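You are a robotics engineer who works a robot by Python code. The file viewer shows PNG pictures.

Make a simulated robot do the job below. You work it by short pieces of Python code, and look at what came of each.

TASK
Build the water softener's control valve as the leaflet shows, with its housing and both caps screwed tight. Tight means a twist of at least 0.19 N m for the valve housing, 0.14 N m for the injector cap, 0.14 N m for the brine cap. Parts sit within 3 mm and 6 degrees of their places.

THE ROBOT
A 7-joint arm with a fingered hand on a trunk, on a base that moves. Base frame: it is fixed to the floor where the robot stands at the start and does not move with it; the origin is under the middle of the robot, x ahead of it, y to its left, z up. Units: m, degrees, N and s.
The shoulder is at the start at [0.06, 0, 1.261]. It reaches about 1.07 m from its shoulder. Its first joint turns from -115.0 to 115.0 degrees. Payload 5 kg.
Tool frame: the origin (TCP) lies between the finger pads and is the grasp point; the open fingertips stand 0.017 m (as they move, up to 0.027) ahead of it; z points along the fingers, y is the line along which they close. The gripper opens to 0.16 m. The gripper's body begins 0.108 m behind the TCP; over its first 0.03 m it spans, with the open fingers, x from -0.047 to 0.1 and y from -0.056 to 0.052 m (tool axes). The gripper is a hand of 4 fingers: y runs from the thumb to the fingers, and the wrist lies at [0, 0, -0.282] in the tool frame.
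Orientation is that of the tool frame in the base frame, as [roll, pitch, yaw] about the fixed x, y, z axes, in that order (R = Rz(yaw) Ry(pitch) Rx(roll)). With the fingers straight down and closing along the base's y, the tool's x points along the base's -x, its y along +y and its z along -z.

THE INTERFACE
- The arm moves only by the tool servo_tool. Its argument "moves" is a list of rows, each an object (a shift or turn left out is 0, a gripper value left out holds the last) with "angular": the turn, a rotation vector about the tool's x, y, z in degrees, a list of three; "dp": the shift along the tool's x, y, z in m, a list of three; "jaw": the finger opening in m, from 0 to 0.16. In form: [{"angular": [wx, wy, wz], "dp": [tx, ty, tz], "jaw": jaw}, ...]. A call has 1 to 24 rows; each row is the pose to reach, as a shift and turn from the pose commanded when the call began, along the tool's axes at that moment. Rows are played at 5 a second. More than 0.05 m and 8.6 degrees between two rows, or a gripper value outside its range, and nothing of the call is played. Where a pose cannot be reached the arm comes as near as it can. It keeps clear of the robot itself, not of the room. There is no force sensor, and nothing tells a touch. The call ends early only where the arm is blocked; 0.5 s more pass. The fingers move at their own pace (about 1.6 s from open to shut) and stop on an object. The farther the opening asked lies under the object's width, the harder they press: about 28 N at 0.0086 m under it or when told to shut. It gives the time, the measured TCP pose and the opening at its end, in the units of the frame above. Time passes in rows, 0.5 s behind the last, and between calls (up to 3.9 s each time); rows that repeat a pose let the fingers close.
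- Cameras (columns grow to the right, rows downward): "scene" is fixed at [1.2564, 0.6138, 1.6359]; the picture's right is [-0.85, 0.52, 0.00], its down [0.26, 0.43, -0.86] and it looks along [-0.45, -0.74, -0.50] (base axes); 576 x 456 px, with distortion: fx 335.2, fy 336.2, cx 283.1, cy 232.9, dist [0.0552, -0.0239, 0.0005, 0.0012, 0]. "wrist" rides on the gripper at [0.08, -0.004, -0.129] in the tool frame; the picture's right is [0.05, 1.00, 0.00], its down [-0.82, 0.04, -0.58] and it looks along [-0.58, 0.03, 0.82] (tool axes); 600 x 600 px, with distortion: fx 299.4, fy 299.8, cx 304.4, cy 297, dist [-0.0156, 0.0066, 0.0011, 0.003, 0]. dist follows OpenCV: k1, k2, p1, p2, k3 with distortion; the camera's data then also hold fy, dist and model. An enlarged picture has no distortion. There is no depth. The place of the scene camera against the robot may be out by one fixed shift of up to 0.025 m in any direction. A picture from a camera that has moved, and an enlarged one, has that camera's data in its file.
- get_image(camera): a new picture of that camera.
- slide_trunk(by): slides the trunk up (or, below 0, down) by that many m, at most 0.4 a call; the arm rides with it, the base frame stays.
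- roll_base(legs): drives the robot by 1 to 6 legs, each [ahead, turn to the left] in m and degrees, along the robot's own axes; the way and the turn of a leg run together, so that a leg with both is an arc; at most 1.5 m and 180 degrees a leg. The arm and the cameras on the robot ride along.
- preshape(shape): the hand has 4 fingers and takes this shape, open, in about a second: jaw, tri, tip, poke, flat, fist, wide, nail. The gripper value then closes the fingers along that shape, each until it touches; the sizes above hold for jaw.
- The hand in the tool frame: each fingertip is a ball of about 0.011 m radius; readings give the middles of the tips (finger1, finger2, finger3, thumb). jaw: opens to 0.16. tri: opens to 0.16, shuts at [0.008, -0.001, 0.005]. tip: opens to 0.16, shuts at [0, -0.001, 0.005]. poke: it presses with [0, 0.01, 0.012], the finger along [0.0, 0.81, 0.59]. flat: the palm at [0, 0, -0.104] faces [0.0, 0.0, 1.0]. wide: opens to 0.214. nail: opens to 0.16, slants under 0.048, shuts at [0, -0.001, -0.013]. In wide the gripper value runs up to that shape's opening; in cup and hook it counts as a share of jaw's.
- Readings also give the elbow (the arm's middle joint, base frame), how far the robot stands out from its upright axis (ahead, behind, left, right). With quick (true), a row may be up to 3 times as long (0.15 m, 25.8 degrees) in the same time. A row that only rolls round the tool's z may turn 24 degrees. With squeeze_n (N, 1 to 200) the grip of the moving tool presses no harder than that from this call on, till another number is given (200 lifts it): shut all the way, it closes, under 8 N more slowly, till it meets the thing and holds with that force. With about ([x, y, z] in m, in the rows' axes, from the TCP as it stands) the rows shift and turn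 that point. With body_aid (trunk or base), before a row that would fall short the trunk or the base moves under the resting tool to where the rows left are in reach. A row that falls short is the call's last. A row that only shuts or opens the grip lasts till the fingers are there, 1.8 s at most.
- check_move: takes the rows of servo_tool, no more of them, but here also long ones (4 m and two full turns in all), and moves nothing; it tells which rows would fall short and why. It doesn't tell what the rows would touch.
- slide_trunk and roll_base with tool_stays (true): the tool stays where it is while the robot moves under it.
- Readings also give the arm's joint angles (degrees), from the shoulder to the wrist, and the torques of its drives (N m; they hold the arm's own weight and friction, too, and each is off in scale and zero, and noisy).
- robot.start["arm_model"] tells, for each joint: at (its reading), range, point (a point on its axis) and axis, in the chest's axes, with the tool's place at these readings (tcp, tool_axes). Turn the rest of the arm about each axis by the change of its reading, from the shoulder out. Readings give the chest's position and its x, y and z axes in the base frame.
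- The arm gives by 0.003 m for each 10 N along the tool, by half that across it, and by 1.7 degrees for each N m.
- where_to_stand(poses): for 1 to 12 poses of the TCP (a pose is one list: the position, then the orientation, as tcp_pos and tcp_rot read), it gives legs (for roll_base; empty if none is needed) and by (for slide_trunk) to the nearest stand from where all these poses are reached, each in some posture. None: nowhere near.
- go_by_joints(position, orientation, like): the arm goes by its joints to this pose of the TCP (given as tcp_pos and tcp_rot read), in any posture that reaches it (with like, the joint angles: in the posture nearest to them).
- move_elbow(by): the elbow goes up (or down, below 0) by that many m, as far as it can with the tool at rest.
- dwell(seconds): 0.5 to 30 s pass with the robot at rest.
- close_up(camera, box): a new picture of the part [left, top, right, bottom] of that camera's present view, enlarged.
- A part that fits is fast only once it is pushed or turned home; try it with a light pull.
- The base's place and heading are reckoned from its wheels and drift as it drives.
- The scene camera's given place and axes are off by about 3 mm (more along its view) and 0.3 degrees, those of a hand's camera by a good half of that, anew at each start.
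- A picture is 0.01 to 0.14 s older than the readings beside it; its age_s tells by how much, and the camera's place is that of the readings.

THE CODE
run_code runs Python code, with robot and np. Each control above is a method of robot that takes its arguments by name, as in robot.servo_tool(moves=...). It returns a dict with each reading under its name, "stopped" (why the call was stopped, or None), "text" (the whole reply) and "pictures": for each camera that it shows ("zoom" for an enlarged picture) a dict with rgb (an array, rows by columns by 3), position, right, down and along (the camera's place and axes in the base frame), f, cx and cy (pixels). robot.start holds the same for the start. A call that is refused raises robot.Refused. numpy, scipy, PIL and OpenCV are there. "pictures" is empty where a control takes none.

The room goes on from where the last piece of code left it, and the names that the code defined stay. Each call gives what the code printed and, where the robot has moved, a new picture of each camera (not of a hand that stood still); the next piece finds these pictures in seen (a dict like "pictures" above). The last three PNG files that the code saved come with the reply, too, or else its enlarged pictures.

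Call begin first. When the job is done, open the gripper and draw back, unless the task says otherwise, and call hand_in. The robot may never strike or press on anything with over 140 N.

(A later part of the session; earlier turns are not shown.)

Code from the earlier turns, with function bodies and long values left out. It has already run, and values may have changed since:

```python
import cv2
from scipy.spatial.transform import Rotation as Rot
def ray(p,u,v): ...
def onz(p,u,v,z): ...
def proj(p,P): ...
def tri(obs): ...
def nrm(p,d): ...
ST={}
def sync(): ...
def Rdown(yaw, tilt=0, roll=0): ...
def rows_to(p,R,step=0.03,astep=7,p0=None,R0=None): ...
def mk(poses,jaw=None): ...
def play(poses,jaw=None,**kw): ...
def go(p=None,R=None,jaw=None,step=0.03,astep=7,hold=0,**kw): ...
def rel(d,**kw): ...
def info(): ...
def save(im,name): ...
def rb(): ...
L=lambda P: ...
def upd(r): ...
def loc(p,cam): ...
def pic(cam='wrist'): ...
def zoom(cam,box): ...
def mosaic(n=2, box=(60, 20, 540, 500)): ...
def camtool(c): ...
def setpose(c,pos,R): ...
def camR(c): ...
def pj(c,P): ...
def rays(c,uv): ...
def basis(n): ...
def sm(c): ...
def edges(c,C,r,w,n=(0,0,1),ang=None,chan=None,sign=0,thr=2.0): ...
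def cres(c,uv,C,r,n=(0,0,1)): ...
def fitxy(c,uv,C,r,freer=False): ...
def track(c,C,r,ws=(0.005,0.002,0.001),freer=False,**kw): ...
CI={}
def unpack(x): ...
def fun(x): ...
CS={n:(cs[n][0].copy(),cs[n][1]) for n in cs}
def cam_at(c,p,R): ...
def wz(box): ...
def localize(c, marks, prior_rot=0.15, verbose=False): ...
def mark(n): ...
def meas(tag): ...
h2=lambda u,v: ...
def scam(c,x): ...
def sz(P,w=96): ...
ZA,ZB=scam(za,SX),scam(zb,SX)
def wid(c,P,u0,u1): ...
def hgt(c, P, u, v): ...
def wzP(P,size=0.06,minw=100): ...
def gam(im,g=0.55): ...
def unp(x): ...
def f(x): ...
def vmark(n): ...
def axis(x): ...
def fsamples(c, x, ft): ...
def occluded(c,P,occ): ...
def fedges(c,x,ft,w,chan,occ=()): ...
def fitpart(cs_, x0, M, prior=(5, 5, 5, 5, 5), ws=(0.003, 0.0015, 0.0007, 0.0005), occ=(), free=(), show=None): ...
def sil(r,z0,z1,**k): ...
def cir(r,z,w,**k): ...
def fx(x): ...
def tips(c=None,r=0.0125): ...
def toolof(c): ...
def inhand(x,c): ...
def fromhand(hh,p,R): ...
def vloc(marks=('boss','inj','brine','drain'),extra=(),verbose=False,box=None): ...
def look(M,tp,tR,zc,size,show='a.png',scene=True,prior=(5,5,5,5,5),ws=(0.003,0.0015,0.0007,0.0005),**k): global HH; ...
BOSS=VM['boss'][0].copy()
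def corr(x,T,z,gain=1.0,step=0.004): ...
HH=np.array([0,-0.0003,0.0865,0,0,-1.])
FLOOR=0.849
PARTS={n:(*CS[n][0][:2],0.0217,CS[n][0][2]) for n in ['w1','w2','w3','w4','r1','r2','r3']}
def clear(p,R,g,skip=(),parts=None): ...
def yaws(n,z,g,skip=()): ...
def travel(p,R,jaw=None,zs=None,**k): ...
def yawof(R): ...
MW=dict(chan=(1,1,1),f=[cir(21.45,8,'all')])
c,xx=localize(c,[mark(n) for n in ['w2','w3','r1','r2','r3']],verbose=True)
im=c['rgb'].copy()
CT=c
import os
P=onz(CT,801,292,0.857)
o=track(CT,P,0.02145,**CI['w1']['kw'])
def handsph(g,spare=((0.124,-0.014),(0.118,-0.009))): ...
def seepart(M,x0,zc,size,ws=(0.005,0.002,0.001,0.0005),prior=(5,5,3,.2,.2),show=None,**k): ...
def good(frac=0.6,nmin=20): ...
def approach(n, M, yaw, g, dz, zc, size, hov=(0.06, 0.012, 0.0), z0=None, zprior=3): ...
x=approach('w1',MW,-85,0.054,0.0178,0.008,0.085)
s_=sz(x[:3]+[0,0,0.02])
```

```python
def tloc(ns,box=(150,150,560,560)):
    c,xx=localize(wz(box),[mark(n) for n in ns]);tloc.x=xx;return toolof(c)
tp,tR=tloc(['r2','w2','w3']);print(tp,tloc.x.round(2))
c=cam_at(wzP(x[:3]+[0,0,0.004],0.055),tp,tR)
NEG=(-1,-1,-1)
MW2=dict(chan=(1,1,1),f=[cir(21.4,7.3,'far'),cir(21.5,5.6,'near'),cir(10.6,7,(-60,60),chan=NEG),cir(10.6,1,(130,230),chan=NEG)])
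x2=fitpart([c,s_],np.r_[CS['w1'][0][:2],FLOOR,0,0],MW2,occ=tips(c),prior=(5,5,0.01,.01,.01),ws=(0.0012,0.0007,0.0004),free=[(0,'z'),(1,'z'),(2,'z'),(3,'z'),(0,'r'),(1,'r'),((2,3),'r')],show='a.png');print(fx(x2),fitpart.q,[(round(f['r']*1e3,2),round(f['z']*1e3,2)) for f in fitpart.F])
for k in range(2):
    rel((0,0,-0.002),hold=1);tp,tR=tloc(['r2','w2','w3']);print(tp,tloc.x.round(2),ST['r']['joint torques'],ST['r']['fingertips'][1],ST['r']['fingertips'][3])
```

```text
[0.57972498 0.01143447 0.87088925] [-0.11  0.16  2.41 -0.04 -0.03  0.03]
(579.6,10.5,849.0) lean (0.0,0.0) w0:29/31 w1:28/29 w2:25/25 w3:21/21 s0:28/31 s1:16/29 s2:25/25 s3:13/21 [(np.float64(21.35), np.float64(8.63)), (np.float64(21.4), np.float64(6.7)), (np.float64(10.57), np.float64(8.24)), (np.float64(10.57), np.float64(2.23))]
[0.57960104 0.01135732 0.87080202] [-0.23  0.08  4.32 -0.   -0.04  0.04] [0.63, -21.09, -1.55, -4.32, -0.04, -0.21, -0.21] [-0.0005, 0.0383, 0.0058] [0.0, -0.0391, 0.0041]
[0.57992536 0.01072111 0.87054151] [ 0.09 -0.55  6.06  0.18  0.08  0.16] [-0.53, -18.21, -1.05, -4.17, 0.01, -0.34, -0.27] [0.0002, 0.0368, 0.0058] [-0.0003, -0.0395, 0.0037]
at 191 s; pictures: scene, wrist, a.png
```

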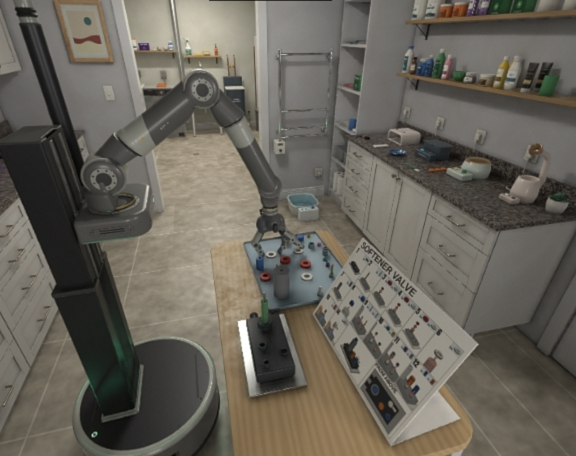

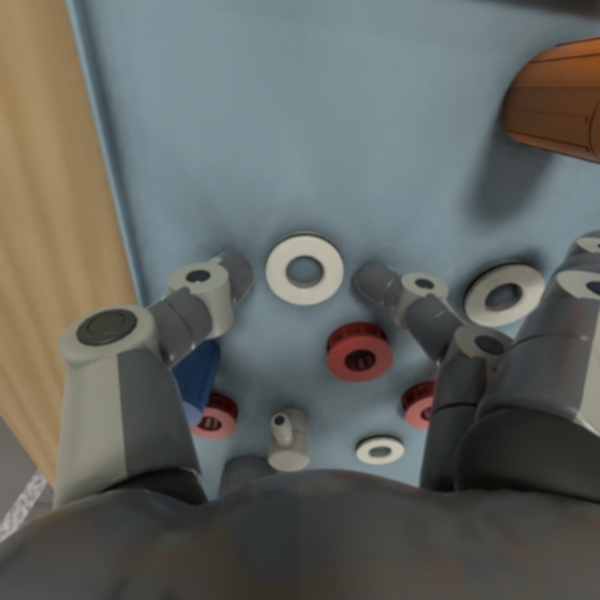

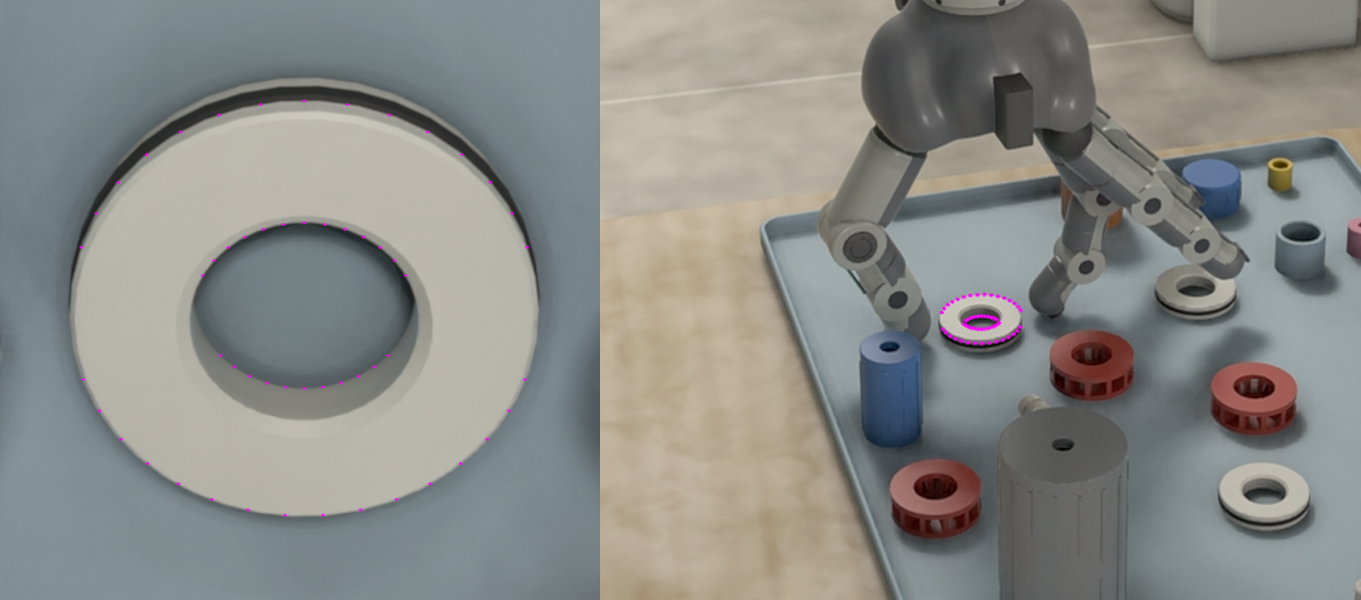

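```python
FLOOR=0.850
MW=dict(chan=(1,1,1),f=[cir(21.35,7.5,'far'),cir(21.4,5.6,'near'),cir(10.57,7.1,(-60,60),chan=NEG),cir(10.57,1.1,(130,230),chan=NEG)])
rel((0,0,0.03),step=0.006)
travel(np.array([0.46,-0.55,1.2]),Rdown(-104),zs=1.2)
v=ZA['position']-np.array([0.46,-0.55,1.2]);el=np.degrees(np.arctan2(v[2],np.hypot(*v[:2])));az=np.degrees(np.arctan2(v[1],v[0]));print(el,az)
print(robot.check_move(moves=mk([(ST['cp'],Rdown(az,el))]))['text'])
go(R=Rdown(az,el),hold=1);info()
def side(tag):
    c=sz(ST['cp']+ST['cR'].apply([0,0,-0.02]),96)
    ys=np.arange(-0.07,0.07,0.00025);zs=np.arange(-0.06,0.03,0.00025)
    Y,Z=np.meshgrid(ys,zs);P=ST['cp']+ST['cR'].apply(np.c_[np.zeros(Y.size),Y.ravel(),Z.ravel()]);u=pj(c,P).astype(np.float32)
    im=gam(cv2.remap(c['rgb'],u[:,0].reshape(Y.shape),u[:,1].reshape(Y.shape),cv2.INTER_CUBIC),0.7)
    for yy in range(0,560,40):
        for zz in range(0,360,40): cv2.circle(im,(yy,zz),1,(255,0,0) if (yy==280 or zz==240) else (0,255,255),-1)
    ft=ST['r']['fingertips']
    for k in (1,3): cv2.circle(im,(int((ft[k][1]+0.07)*4000),int((ft[k][2]+0.06)*4000)),3,(255,0,255),-1)
    cv2.putText(im,tag,(230,20),0,0.6,(255,255,0),2);print(tag,ST['r']['finger_gap'],ft);return im
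ims=[]
go(jaw=0.043,hold=1);ims.append(side('tip 43'));go(jaw=0.016,hold=1);ims.append(side('tip 16'))
upd(robot.preshape(shape='nail'))
for g in (0.056,0.048,0.042,0.016):
    go(jaw=g,hold=2);ims.append(side(f'nail {g}'))
save(np.vstack([np.hstack(ims[i:i+2]) for i in (0,2,4)]),'a.png')
```

```text
36.650188633112364 -104.25563378206537
every row is in reach
fingertips at the last pose, as now bent (base frame): [[0.756, 0.145, 1.194], [0.85, 0.137, 1.195], [0.78, 0.188, 1.229], [0.918, 0.099, 1.197]]
t 200.8 p [ 0.460913   -0.55204149  1.2014    ] err mm [ 0.9 -2.   1.4] rot err [ 0.05 -0.01 -0.04] gap 0.0527 q [13.8, 34.7, -39.0, 88.8, -28.5, 51.8, -34.2]
tip 43 0.0428 [[0.03, 0.1241, -0.0136], [-0.0003, 0.0323, 0.0058], [-0.0299, 0.1234, -0.015], [-0.0002, -0.0336, 0.004]]
tip 16 0.0159 [[0.0303, 0.1223, -0.0122], [0.0, 0.0176, 0.0063], [-0.0309, 0.122, -0.0128], [0.0009, -0.0203, 0.0041]]
nail 0.056 0.0559 [[0.0296, 0.123, -0.0127], [-0.0007, 0.0379, -0.0055], [-0.0292, 0.1245, -0.0154], [0.0007, -0.04, -0.008]]
nail 0.048 0.0481 [[0.03, 0.1245, -0.014], [0.0005, 0.0335, -0.0118], [-0.0306, 0.1243, -0.0141], [0.0002, -0.0362, -0.014]]
nail 0.042 0.0405 [[0.0306, 0.1232, -0.0142], [0.0001, 0.0311, -0.0122], [-0.0298, 0.1236, -0.013], [0.0002, -0.0333, -0.0137]]
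nail 0.016 0.0155 [[0.0299, 0.1229, -0.0146], [-0.0001, 0.0187, -0.0116], [-0.0306, 0.1243, -0.0147], [0.0004, -0.0207, -0.0133]]
at 212 s; pictures: scene, wrist, a.png
```

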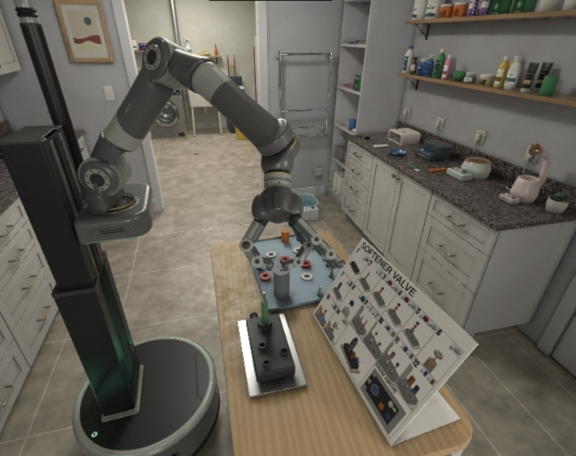

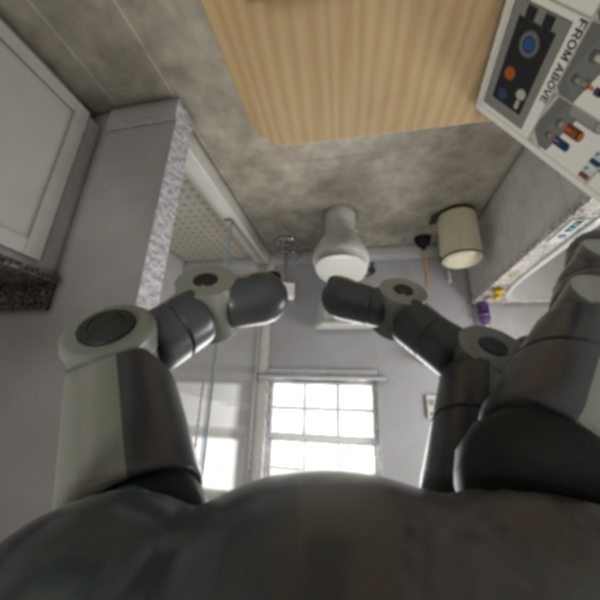

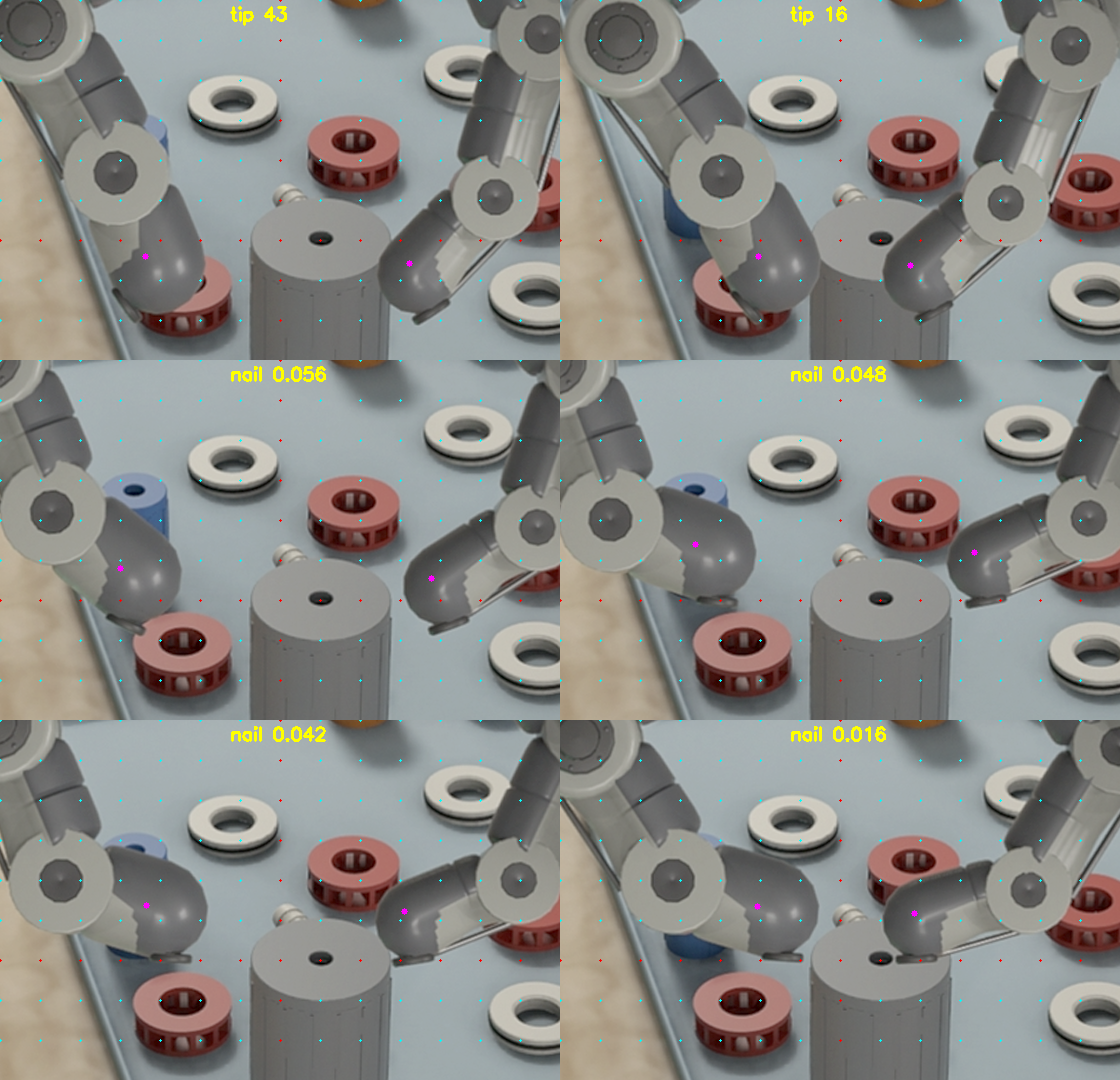

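```python
SH=['nail']
def chain(pts,n=5):
    out=[]
    for a,b in zip(pts,pts[1:]):
        for s in np.linspace(0,1,n): out.append(np.array(a)*(1-s)+np.array(b)*s)
    return out
def handsph(g,shape=None,spare=((0.124,-0.014),(0.121,-0.0115))):
    h_=g/2
    if (shape or SH[0])=='nail':
        S=chain([(0,-h_-0.0125,-0.0137,0.0137),(0,-h_-0.037,-0.020,0.0155),(0,-h_-0.045,-0.06,0.017),(0,-0.04,-0.11,0.017)])
        S+=chain([(0,h_+0.0107,-0.012,0.0115),(0,h_+0.036,-0.0195,0.0135),(0,h_+0.045,-0.06,0.015),(0,0.04,-0.11,0.014)])
    else:
        S=chain([(0,-h_-0.0125,0.004,0.0137),(0,-h_-0.023,-0.017,0.0155),(0,-h_-0.043,-0.052,0.017),(0,-0.04,-0.11,0.017)])
        S+=chain([(0,h_+0.0107,0.006,0.0112),(0,h_+0.029,-0.011,0.0135),(0,h_+0.041,-0.052,0.015),(0,0.04,-0.11,0.014)])
        S+=[(0,-h_-0.017,0.016,0.006),(0,h_+0.012,0.016,0.006)]
    for xx in (-0.03,0.03):
        for y0,z0 in spare: S+=chain([(xx,y0,z0,0.0115),(xx,y0-0.019,z0-0.017,0.0135),(xx,0.04,-0.11,0.014)],6)
    S.append((0.09,-0.004,-0.135,0.028));S.append((0,0,-0.158,0.054))
    return np.array(S,float)
def tips(c=None):
    p,R=(ST['cp'],ST['cR']) if c is None else toolof(c)
    S=handsph(min(ST['r']['finger_gap'],0.2));S=S[:30]
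    return [(p+R.apply(s[:3]),s[3]+0.001) for s in S]
def yaws(n,z,g,skip=(),thr=0.003):
    o=[]
    for y in range(75,-256,-5):
        d,w=clear(np.r_[PARTS[n][:2],z],Rdown(y),g,(n,)+tuple(skip))
        if d>thr:o.append(f"{y}:{d*1e3:.0f}")
    print(n,' '.join(o))
for n in ['w1','w2','w3','w4']: yaws(n,FLOOR+0.001,0.048,thr=0.001)
SH[0]='tip'
for n in ['r1','r2','r3']: yaws(n,FLOOR+0.0215,0.052)
SH[0]='nail'
go(R=Rdown(-104),jaw=0.048)
save(np.zeros((8,8,3),np.uint8),'a.png')
```

```text
w1 
w2 60:1
w3 
w4 -25:1 -30:3
r1 -25:4 -210:4
r2 65:6 60:8 55:6 50:5 45:4 40:4 35:4 30:4 25:5 20:6 15:8 10:11 5:4 -10:5 -15:8 -20:5 -50:4 -55:6 -60:10 -65:13 -70:11 -75:8 -80:9 -85:13 -90:17 -95:18 -100:14 -105:12 -110:9 -115:8 -120:6 -125:4 -130:3 -155:3 -160:5 -165:7 -170:6
r3 65:8 60:7 55:6 50:7 45:8 40:9 35:11 30:14 25:17 20:15 15:13 10:11 5:9 0:7 -5:6 -25:5 -30:7 -35:4 -60:3 -90:5 -95:13 -100:13 -105:13 -110:10 -140:4 -175:10 -180:8 -185:7 -190:6 -195:6 -200:6 -205:7 -210:8 -215:8
at 214 s; pictures: scene, wrist, a.png
```

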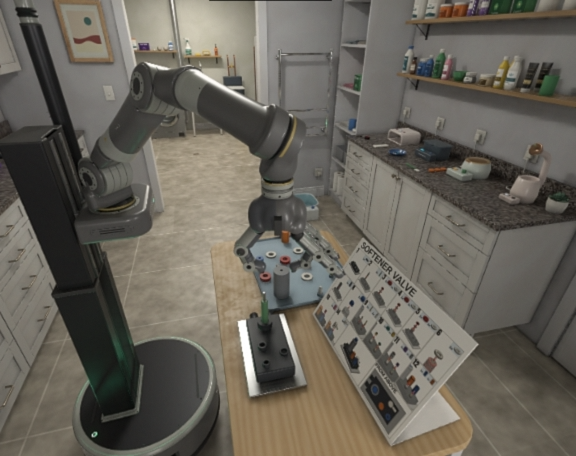

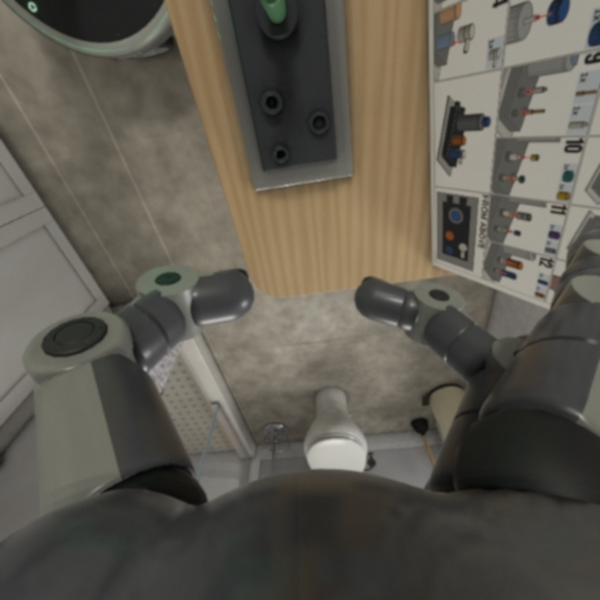

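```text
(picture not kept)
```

```python
def yaws(n,z,g,skip=(),roll=0,top=5,parts=None):
    ys=np.arange(76,-258,-2);o=[clear(np.r_[PARTS[n][:2],z],Rdown(y,0,roll),g,(n,)+tuple(skip),parts) for y in ys];d=np.array([a[0] for a in o])
    pk=[i for i in range(len(ys)) if d[i]>=d[max(0,i-3):i+4].max()];pk.sort(key=lambda i:-d[i])
    print(n,' '.join(f"{ys[i]}:{d[i]*1e3:.1f}({o[i][1]})" for i in pk[:top]))
for roll in (0,1.5):
    for n in ['w1','w2','w3','w4']: yaws(n,FLOOR+0.0005+0.03*np.radians(roll),0.048,roll=roll)
print('later')
for n in ['w1','w2','w3']: yaws(n,FLOOR+0.0013,0.048,roll=1.5,skip=('w4','r2'))
for n in ['w1','w2','w3']: yaws(n,FLOOR+0.0013,0.048,roll=1.5,skip=('w4','r2','r3'))
```

```text
w1 -178:2.0(spout) -256:0.4(bcap) 76:0.2(rim) -42:-0.9(bcap) -90:-2.5(w2)
w2 58:4.3(w1) -182:-1.6(r3) -230:-1.6(r2) -210:-3.9(r3) -142:-4.7(screen)
w3 -70:-1.3(teal) -42:-2.0(teal) -60:-2.1(teal) -170:-2.5(r3) 22:-2.9(r2)
w4 -30:2.7(rim) -46:-0.6(rim) -128:-1.9(rim) -6:-4.1(rim) 56:-4.7(rim)
w1 76:2.8(rim) -178:2.1(spout) -90:0.3(w2) -256:0.0(bcap) -72:-2.3(w2)
w2 58:4.7(orange) -230:0.1(r2) -182:0.1(r3) -210:-1.5(r3) -144:-1.6(teal)
w3 -42:1.1(teal) -60:1.0(teal) -68:-0.5(teal) 22:-1.8(r2) -96:-2.1(brass)
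w4 -30:2.3(rim) -46:1.5(rim) -128:0.2(leaflet) 46:-2.5(w3) 44:-2.5(w3)
later
w1 -132:9.3(r3) 52:6.2(rim) 76:2.8(rim) -178:2.1(spout) -90:0.3(w2)
w2 -220:9.2(knob) 58:4.7(orange) -182:0.1(r3) -144:-1.6(teal) 76:-2.5(w1)
w3 18:7.5(house) -140:6.9(throat) -42:1.1(teal) -60:1.0(teal) -68:-0.5(teal)
w1 -136:29.7(spout) 52:6.2(rim) 76:2.8(rim) -178:2.1(spout) -90:0.3(w2)
w2 -184:9.4(orange) -220:9.2(knob) 58:4.7(orange) -144:-1.6(teal) 76:-2.5(w1)
w3 -14:23.0(throat) -140:6.9(throat) -206:3.4(rim) -174:1.8(rim) -42:1.1(teal)
at 214 s; pictures: none, as the robot has not moved
```

```python
def approach(n,M,yaw,g,dz,zc,size,hov=(0.06,0.014,0.0),z0=None,zprior=3,roll=0,tilt=0):
    z0=FLOOR if z0 is None else z0
    x=np.r_[PARTS[n][:2],z0,0,0];R=Rdown(yaw,tilt,roll)
    print('clear',clear(np.r_[PARTS[n][:2],z0+dz],R,g,(n,'spout') if n=='elbow' else (n,)))
    for i,hh in enumerate(hov):
        T=x[:3]+[0,0,dz+hh]
        if i==0: travel(T,R,jaw=g)
        else: go(T,step=0.008 if hh>0.005 else 0.004,hold=1)
        x=seepart(M,x,zc,size,prior=(5,5,zprior if i else 1.5,.2,.2),show='a.png')
        print(n,hh,fx(x),fitpart.q,'off',((x[:3]+[0,0,dz+hh]-ST['cp'])*1e3).round(1),'read z',round((ST['p'][2]-ST['cp'][2])*1e3,1),ST['r']['joint torques'][1:4:2])
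        if not good(0.5): raise RuntimeError('part not found')
    return x
def sview(P,name='b.png'):
    s_=sz(P);save(cv2.resize(s_['rgb'][77:377,108:468],None,fx=2,fy=2,interpolation=cv2.INTER_CUBIC),name)
x=approach('w2',MW,58,0.048,0.001,0.005,0.085,roll=1.3);info()
sview(x[:3]+[0,0,0.02])
```

```text
clear (0.004721480352070907, 'orange')
w2 0.06 (696.3,7.3,849.2) lean (0.1,0.0) w0:31/31 w1:28/29 w2:25/25 w3:21/21 off [-0.5 -2.4 -0.8] read z 3.3 [-29.06, -8.69]
w2 0.014 (697.0,9.0,851.3) lean (0.1,-0.1) w0:28/31 w1:29/29 w2:25/25 w3:21/21 off [0.7 1.8 2.1] read z -1.1 [-29.43, -8.02]
w2 0.0 (698.1,9.0,850.4) lean (0.0,-0.1) w0:27/31 w1:29/29 w2:25/25 w3:21/21 off [ 1.1 -0.  -0.9] read z 0.6 [-27.94, -7.56]
t 223.0 p [0.69614789 0.00848265 0.8529    ] err mm [-0.8 -0.6  0.6] rot err [-0.02 -0.22  0.1 ] gap 0.0481 q [9.6, 62.7, 15.7, 78.8, -33.1, 49.1, -147.8]
at 223 s; pictures: scene, wrist, a.png, b.png
```

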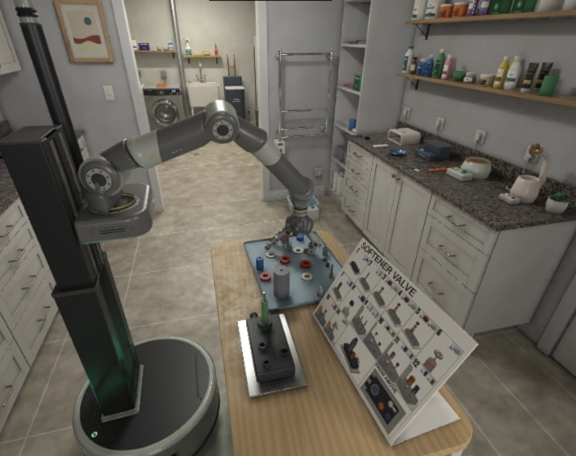

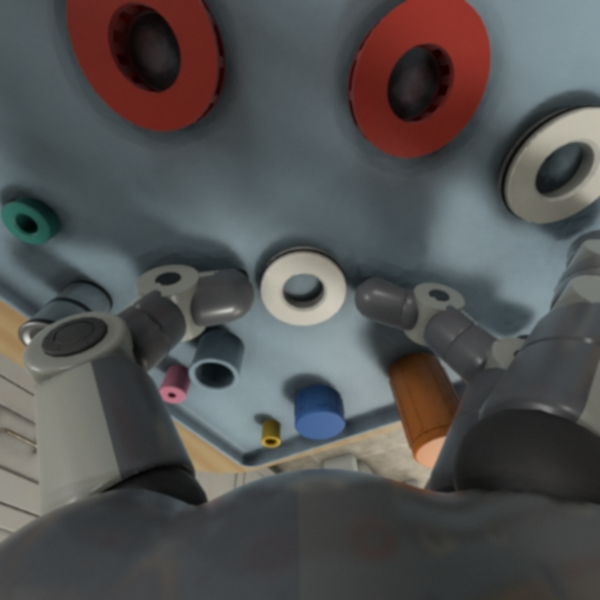

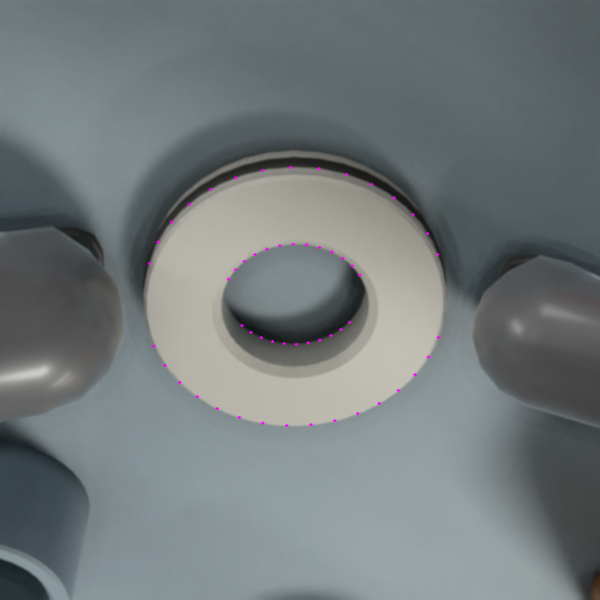

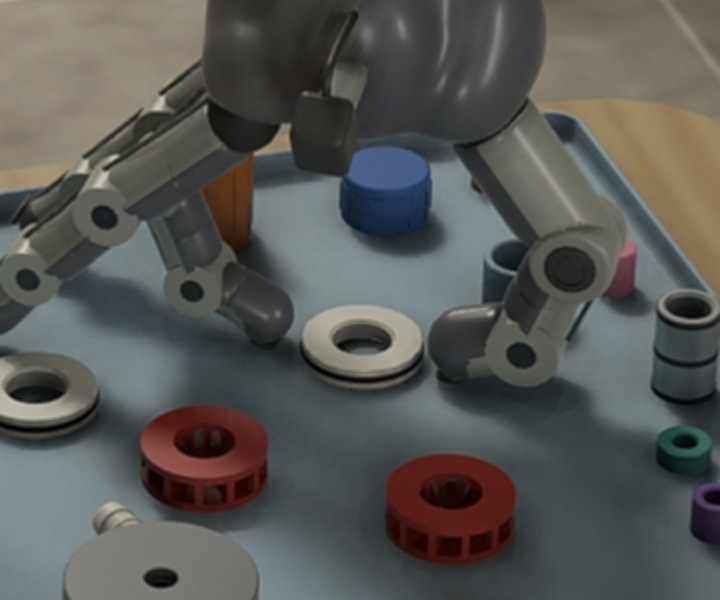

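```python
def grab(M,x,zc,size,jaw,sq,lift=0.015,dzc=0.0,show='a.png'):
    global HH
    T=ST['cp'].copy();T[:2]=x[:2];T[2]+=dzc;go(T,hold=1)
    r=go(jaw=jaw,hold=2,squeeze_n=sq);print('gap',r['finger_gap'],r['fingertips'])
    x=seepart(M,x,zc,size,prior=(5,5,3,3,3),ws=(0.003,0.0015,0.0007,0.0005));print('closed',fx(x),fitpart.q);HH=inhand(x,seepart.c)
    rel((0,0,lift),step=0.005,hold=1)
    x=seepart(M,fromhand(HH,ST['cp'],ST['cR']),zc,size,prior=(3,3,3,4,4),ws=(0.003,0.0015,0.0007,0.0005),show=show);HH=inhand(x,seepart.c)
    print('lifted',fx(x),fitpart.q,'hand',(HH[:3]*1e3).round(1),'gap',ST['r']['finger_gap']);return x
x=grab(MW,x,0.005,0.075,0.032,8,dzc=-0.001)
sview(x[:3]+[0,0,0.01])
```

```text
gap 0.0375 [[0.0302, 0.1154, -0.0085], [-0.0005, 0.0277, -0.0121], [-0.0303, 0.1156, -0.0072], [-0.0003, -0.0315, -0.0136]]
closed (698.8,9.2,850.0) lean (-0.0,0.0) w0:24/25 w1:28/28 w2:25/25 w3:21/21
lifted (698.3,9.7,861.2) lean (-1.7,-0.0) w0:22/22 w1:28/28 w2:25/25 hand [-0.7  0.   5.2] gap 0.0336
at 226 s; pictures: scene, wrist, a.png, b.png
```

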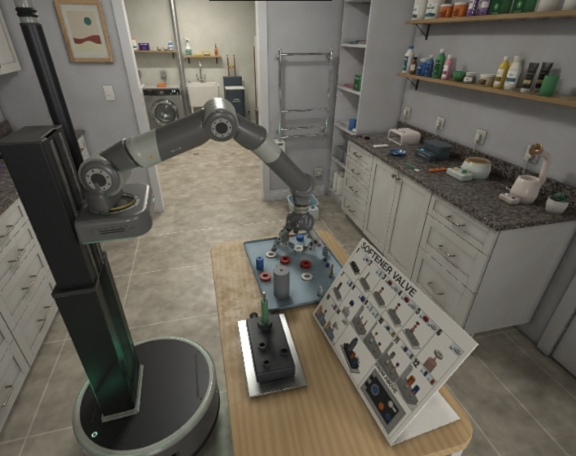

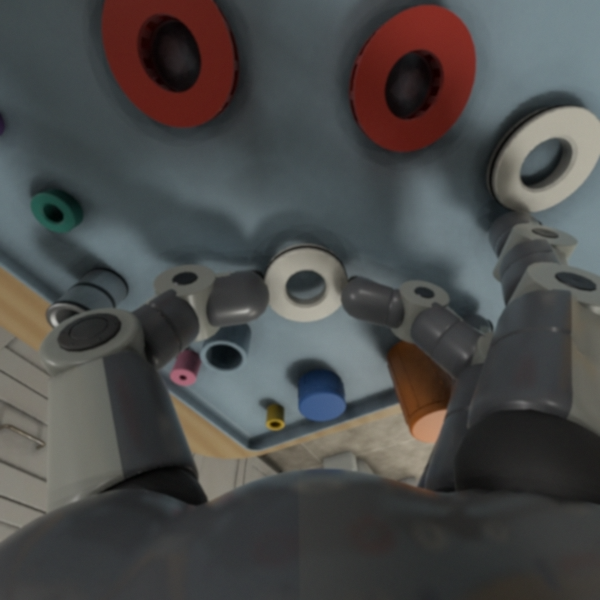

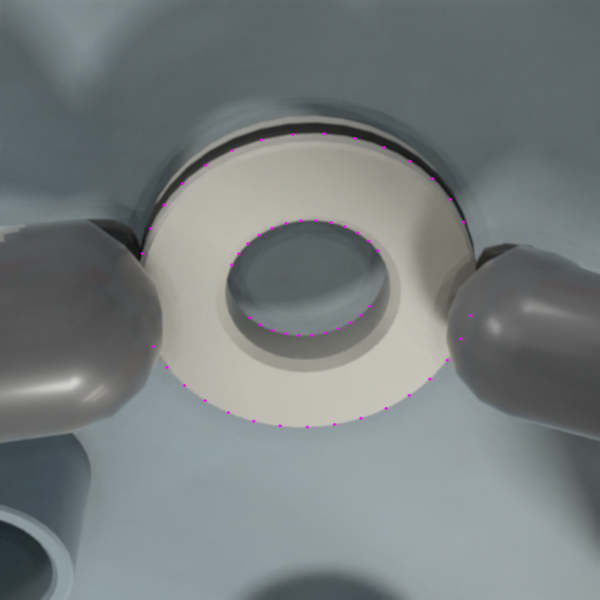

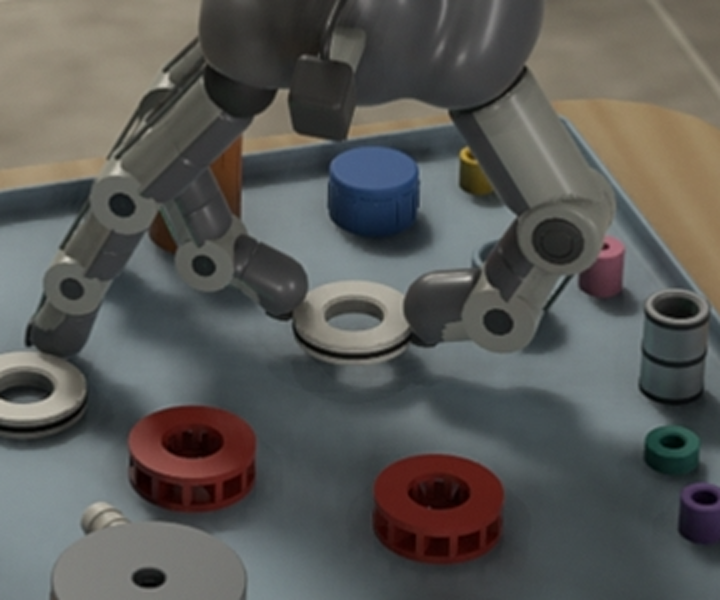

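```python
print(ST['r']['fingertips'])
rel((0,0,0.04),step=0.01,hold=1)
x=seepart(MW,fromhand(HH,ST['cp'],ST['cR']),0.005,0.075,prior=(3,3,3,4,4),ws=(0.003,0.0015,0.0007,0.0005));HH=inhand(x,seepart.c);print(fx(x),fitpart.q,(HH[:3]*1e3).round(1),ST['r']['finger_gap'],ST['r']['fingertips'])
def posefor(P,yaw):
    # tool pose that puts the held part's bottom centre at P with its axis upright
    R=Rdown(yaw);n=R.apply(HH[3:]);ax=np.cross(n,[0,0,1]);R=Rot.from_rotvec(ax/max(1e-9,np.linalg.norm(ax))*np.arcsin(np.linalg.norm(ax)))*R
    return np.array(P)-R.apply(HH[:3]),R
PIS=np.array([0.4602,-0.4003])
p,R=posefor(np.r_[PIS,1.03],0);travel(p,R);info()
tp,tR=vloc(('inj','brine','drain'),verbose=True);print(vloc.x.round(2))
x=look(MW,tp,tR,0.0,0.08,prior=(3,3,3,4,4));print(ST['r']['finger_gap'],ST['r']['fingertips'])
```

```text
[[0.0301, 0.0958, 0.0036], [-0.0005, 0.0277, -0.0121], [-0.0295, 0.0986, 0.0028], [-0.0002, -0.0301, -0.0136]]
(698.4,9.8,900.6) lean (-1.7,-0.6) w0:21/21 w1:28/28 w2:13/18 [-0.8  0.   5.8] 0.0334 [[0.0297, 0.1043, 0.0], [0.0, 0.0283, -0.0116], [-0.0295, 0.1044, -0.0006], [-0.0002, -0.0301, -0.0136]]
t 232.1 p [ 0.46204743 -0.40135638  1.0393    ] err mm [ 2.5 -0.8  3.5] rot err [-0.06 -0.01  0.07] gap 0.0334 q [47.9, 36.3, 3.3, 95.0, -17.7, 60.2, -150.5]
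[(90, 0.1), (90, 0.15), (90, 0.1)]
[ 1.35 -1.15  2.77 -0.01 -0.    0.14]
part (462.1,-401.5,1032.3) lean (-1.4,0.1) w0:11/13 w1:28/28 w2:13/16 s0:6/10 s1:9/9 s3:0/3 | hand [-1.3 -0.1  6.2]
0.0334 [[0.0297, 0.1054, 0.0002], [0.0, 0.0283, -0.0116], [-0.0295, 0.1044, -0.0006], [-0.0002, -0.0301, -0.0136]]
at 232 s; pictures: scene, wrist, a.png
```

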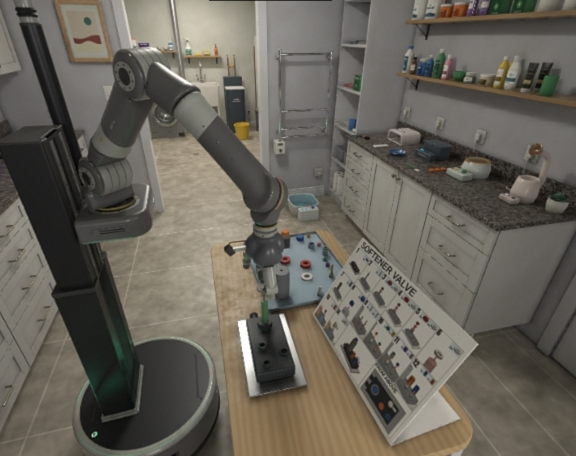

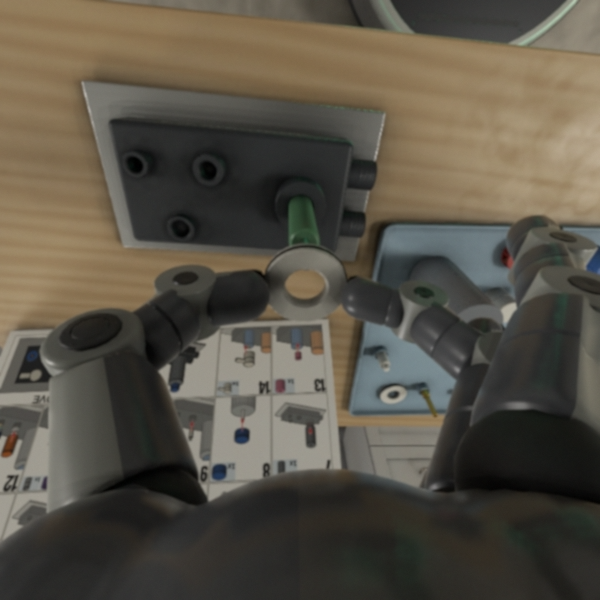

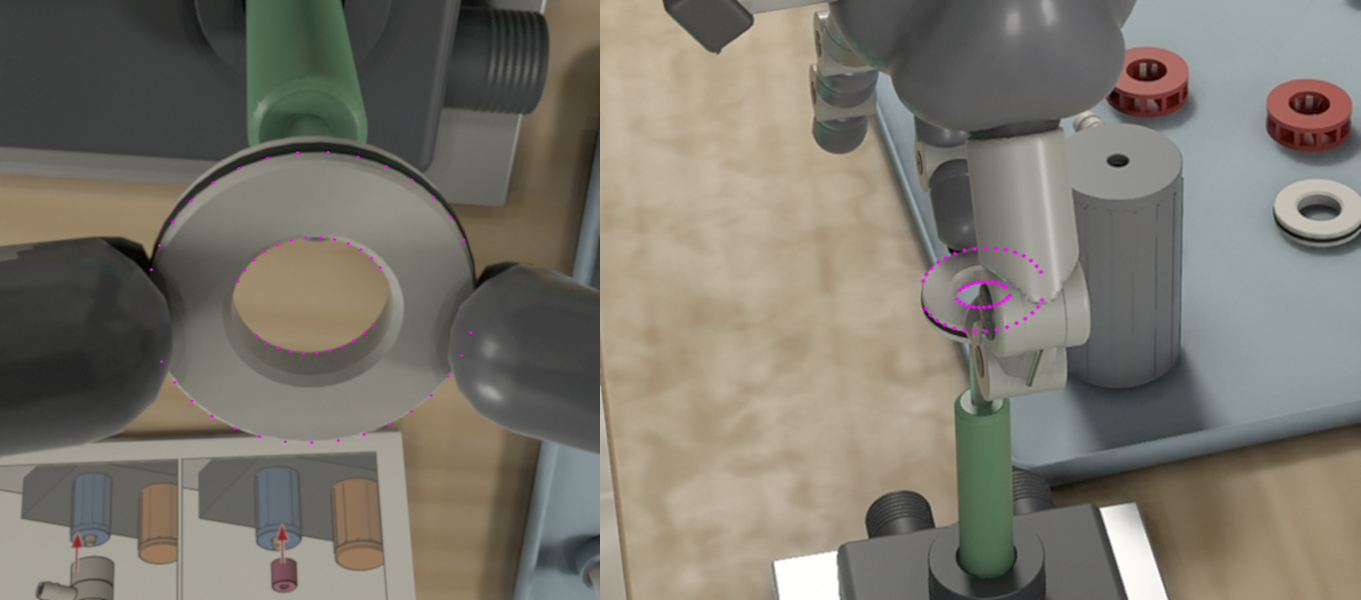

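```python
MWh=dict(chan=None,f=[cir(21.35,7.5,'far'),cir(21.4,5.6,'near',chan=(1,1,1)),cir(10.57,7.1,(-60,60),cam='wrist'),cir(10.57,1.1,(130,230),cam='wrist')])
WS=(0.0015,0.0007,0.0005)
GT=0.9865
def corr(x,T,z,gain=1.0,step=0.004,hold=1,lev=0.0):
    d=np.r_[(T[:2]-x[:2])*gain,z-x[2]]
    R=ST['cR']
    if lev:
        dR=Rot.from_rotvec(np.array([x[4],-x[3],0])*lev,degrees=True);v=R.apply(HH[:3]);R=dR*R;d=d+v-dR.apply(v)
    go(ST['cp']+d,R,step=step,hold=hold)
corr(x,PIS,GT+0.004,step=0.012)
tp,tR=vloc(('inj','brine','drain'));x=look(MWh,tp,tR,0.0,0.08,prior=(3,3,3,4,4),ws=WS);print(ST['r']['finger_gap'],vloc.x.round(1))
```

```text
part (459.4,-399.0,987.3) lean (-0.7,-0.8) w0:14/21 w1:27/28 w2:24/25 w3:8/13 s0:9/12 s1:9/9 | hand [-1.4  0.1  6.5]
0.0334 [ 0.5 -0.1 -0.1  0.   0.1  0.2]
at 233 s; pictures: scene, wrist, a.png
```

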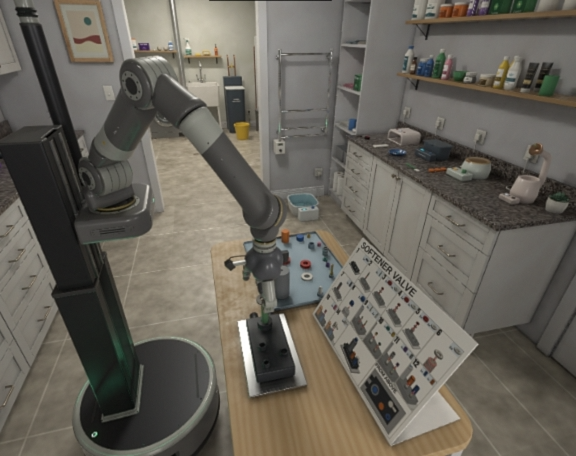

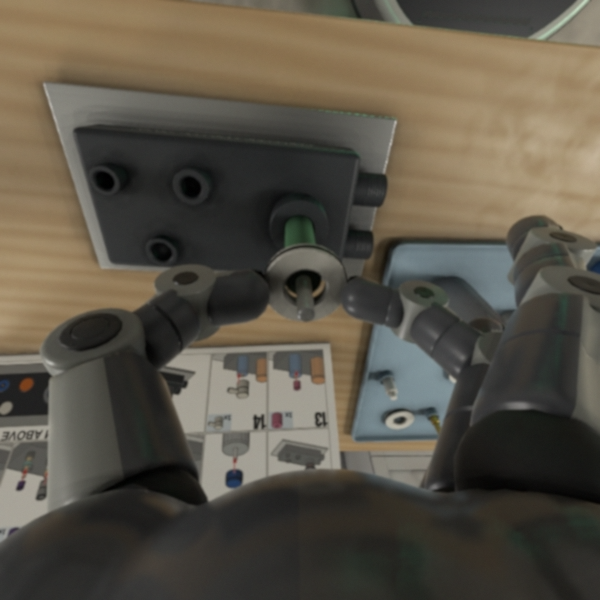

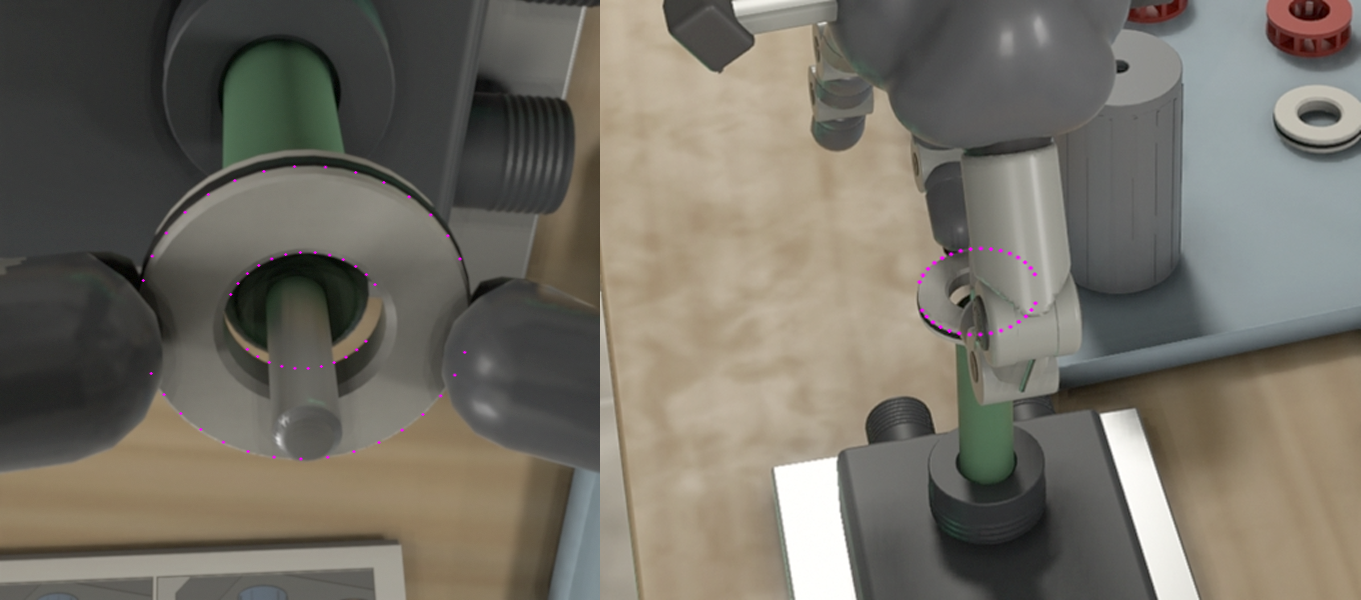

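```python
corr(x,PIS,x[2],hold=0);rel((0,0,-0.012),step=0.003,hold=1)
tp,tR=vloc(('inj','brine','drain'));x=look(MWh,tp,tR,0.0,0.08,prior=(3,3,3,4,4),ws=(0.003,)+WS);print(ST['r']['finger_gap'],vloc.x.round(1),ST['r']['joint torques'])
```

```text
part (459.6,-400.8,974.8) lean (-1.0,-1.0) w0:10/16 w1:28/28 w2:8/25 w3:2/6 s0:12/12 s1:9/9 | hand [-1.3  0.1  6.4]
0.0334 [-0.1 -0.5 -0.7  0.   0.   0.2] [0.25, -25.91, -0.11, -9.17, -0.04, -0.09, -0.26]
at 235 s; pictures: scene, wrist, a.png
```

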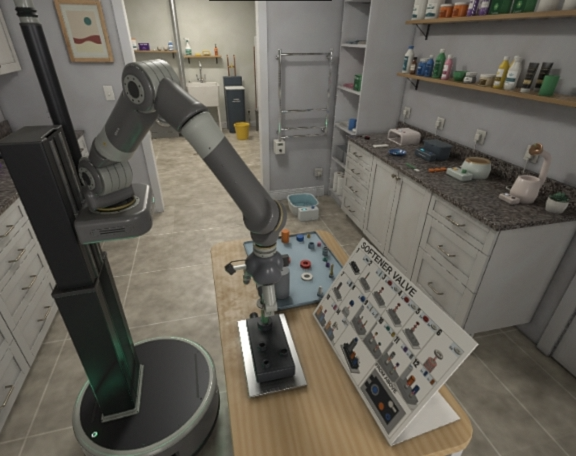

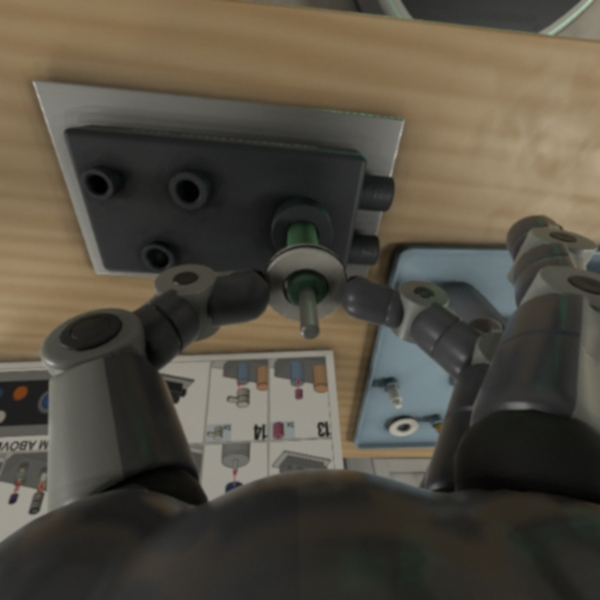

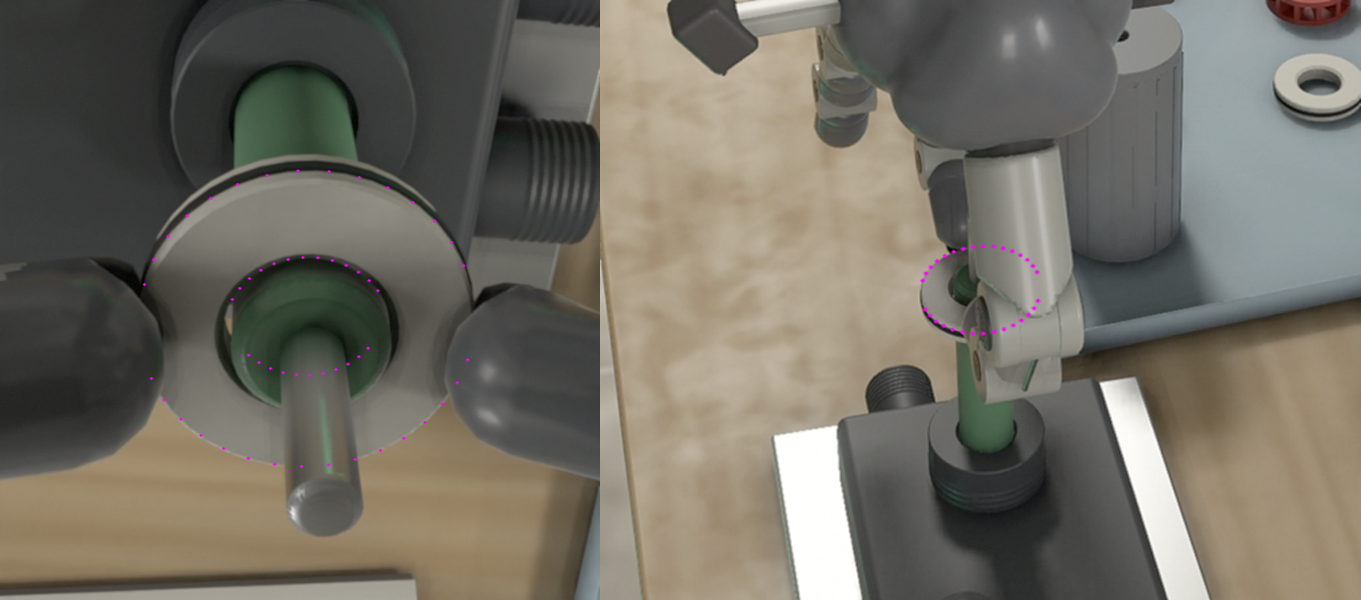

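```python
MWo=dict(chan=None,f=[cir(21.35,7.5,(100,135)),cir(21.35,7.5,(225,260)),cir(21.4,5.6,'near',chan=(1,1,1))])
corr(x,BOSS,0.9114+0.005,step=0.006)
tp,tR=vloc(('inj','brine'));x=look(MWo,tp,tR,0.0,0.08,prior=(2,2,2,2,2),ws=WS,show=None);print(ST['r']['finger_gap'],vloc.x.round(1),ST['r']['joint torques'])
corr(x,BOSS,0.9114-0.001,step=0.003)
tp,tR=vloc(('inj','brine'));x=look(MWo,tp,tR,0.0,0.08,prior=(2,2,2,2,2),ws=WS);print(ST['r']['finger_gap'],vloc.x.round(1),ST['r']['joint torques'])
```

```text
part (458.9,-400.0,917.2) lean (-1.1,-0.0) w0:3/3 w1:1/1 w2:28/28 s1:7/8 s2:9/9 | hand [-0.9 -0.   5.6]
0.0334 [-0.6 -0.4 -0.8 -0.1 -0.   0.1] [0.28, -26.92, -0.33, -8.02, 0.09, -0.22, -0.22]
part (460.0,-400.5,911.7) lean (-0.4,0.4) w0:4/4 w1:1/1 w2:28/28 s1:7/8 s2:9/9 | hand [-0.8  0.2  5.2]
0.0334 [-0.4 -1.4  0.1 -0.1 -0.   0.1] [0.29, -24.6, 0.04, -7.76, 0.07, -0.16, -0.28]
at 239 s; pictures: scene, wrist, a.png
```

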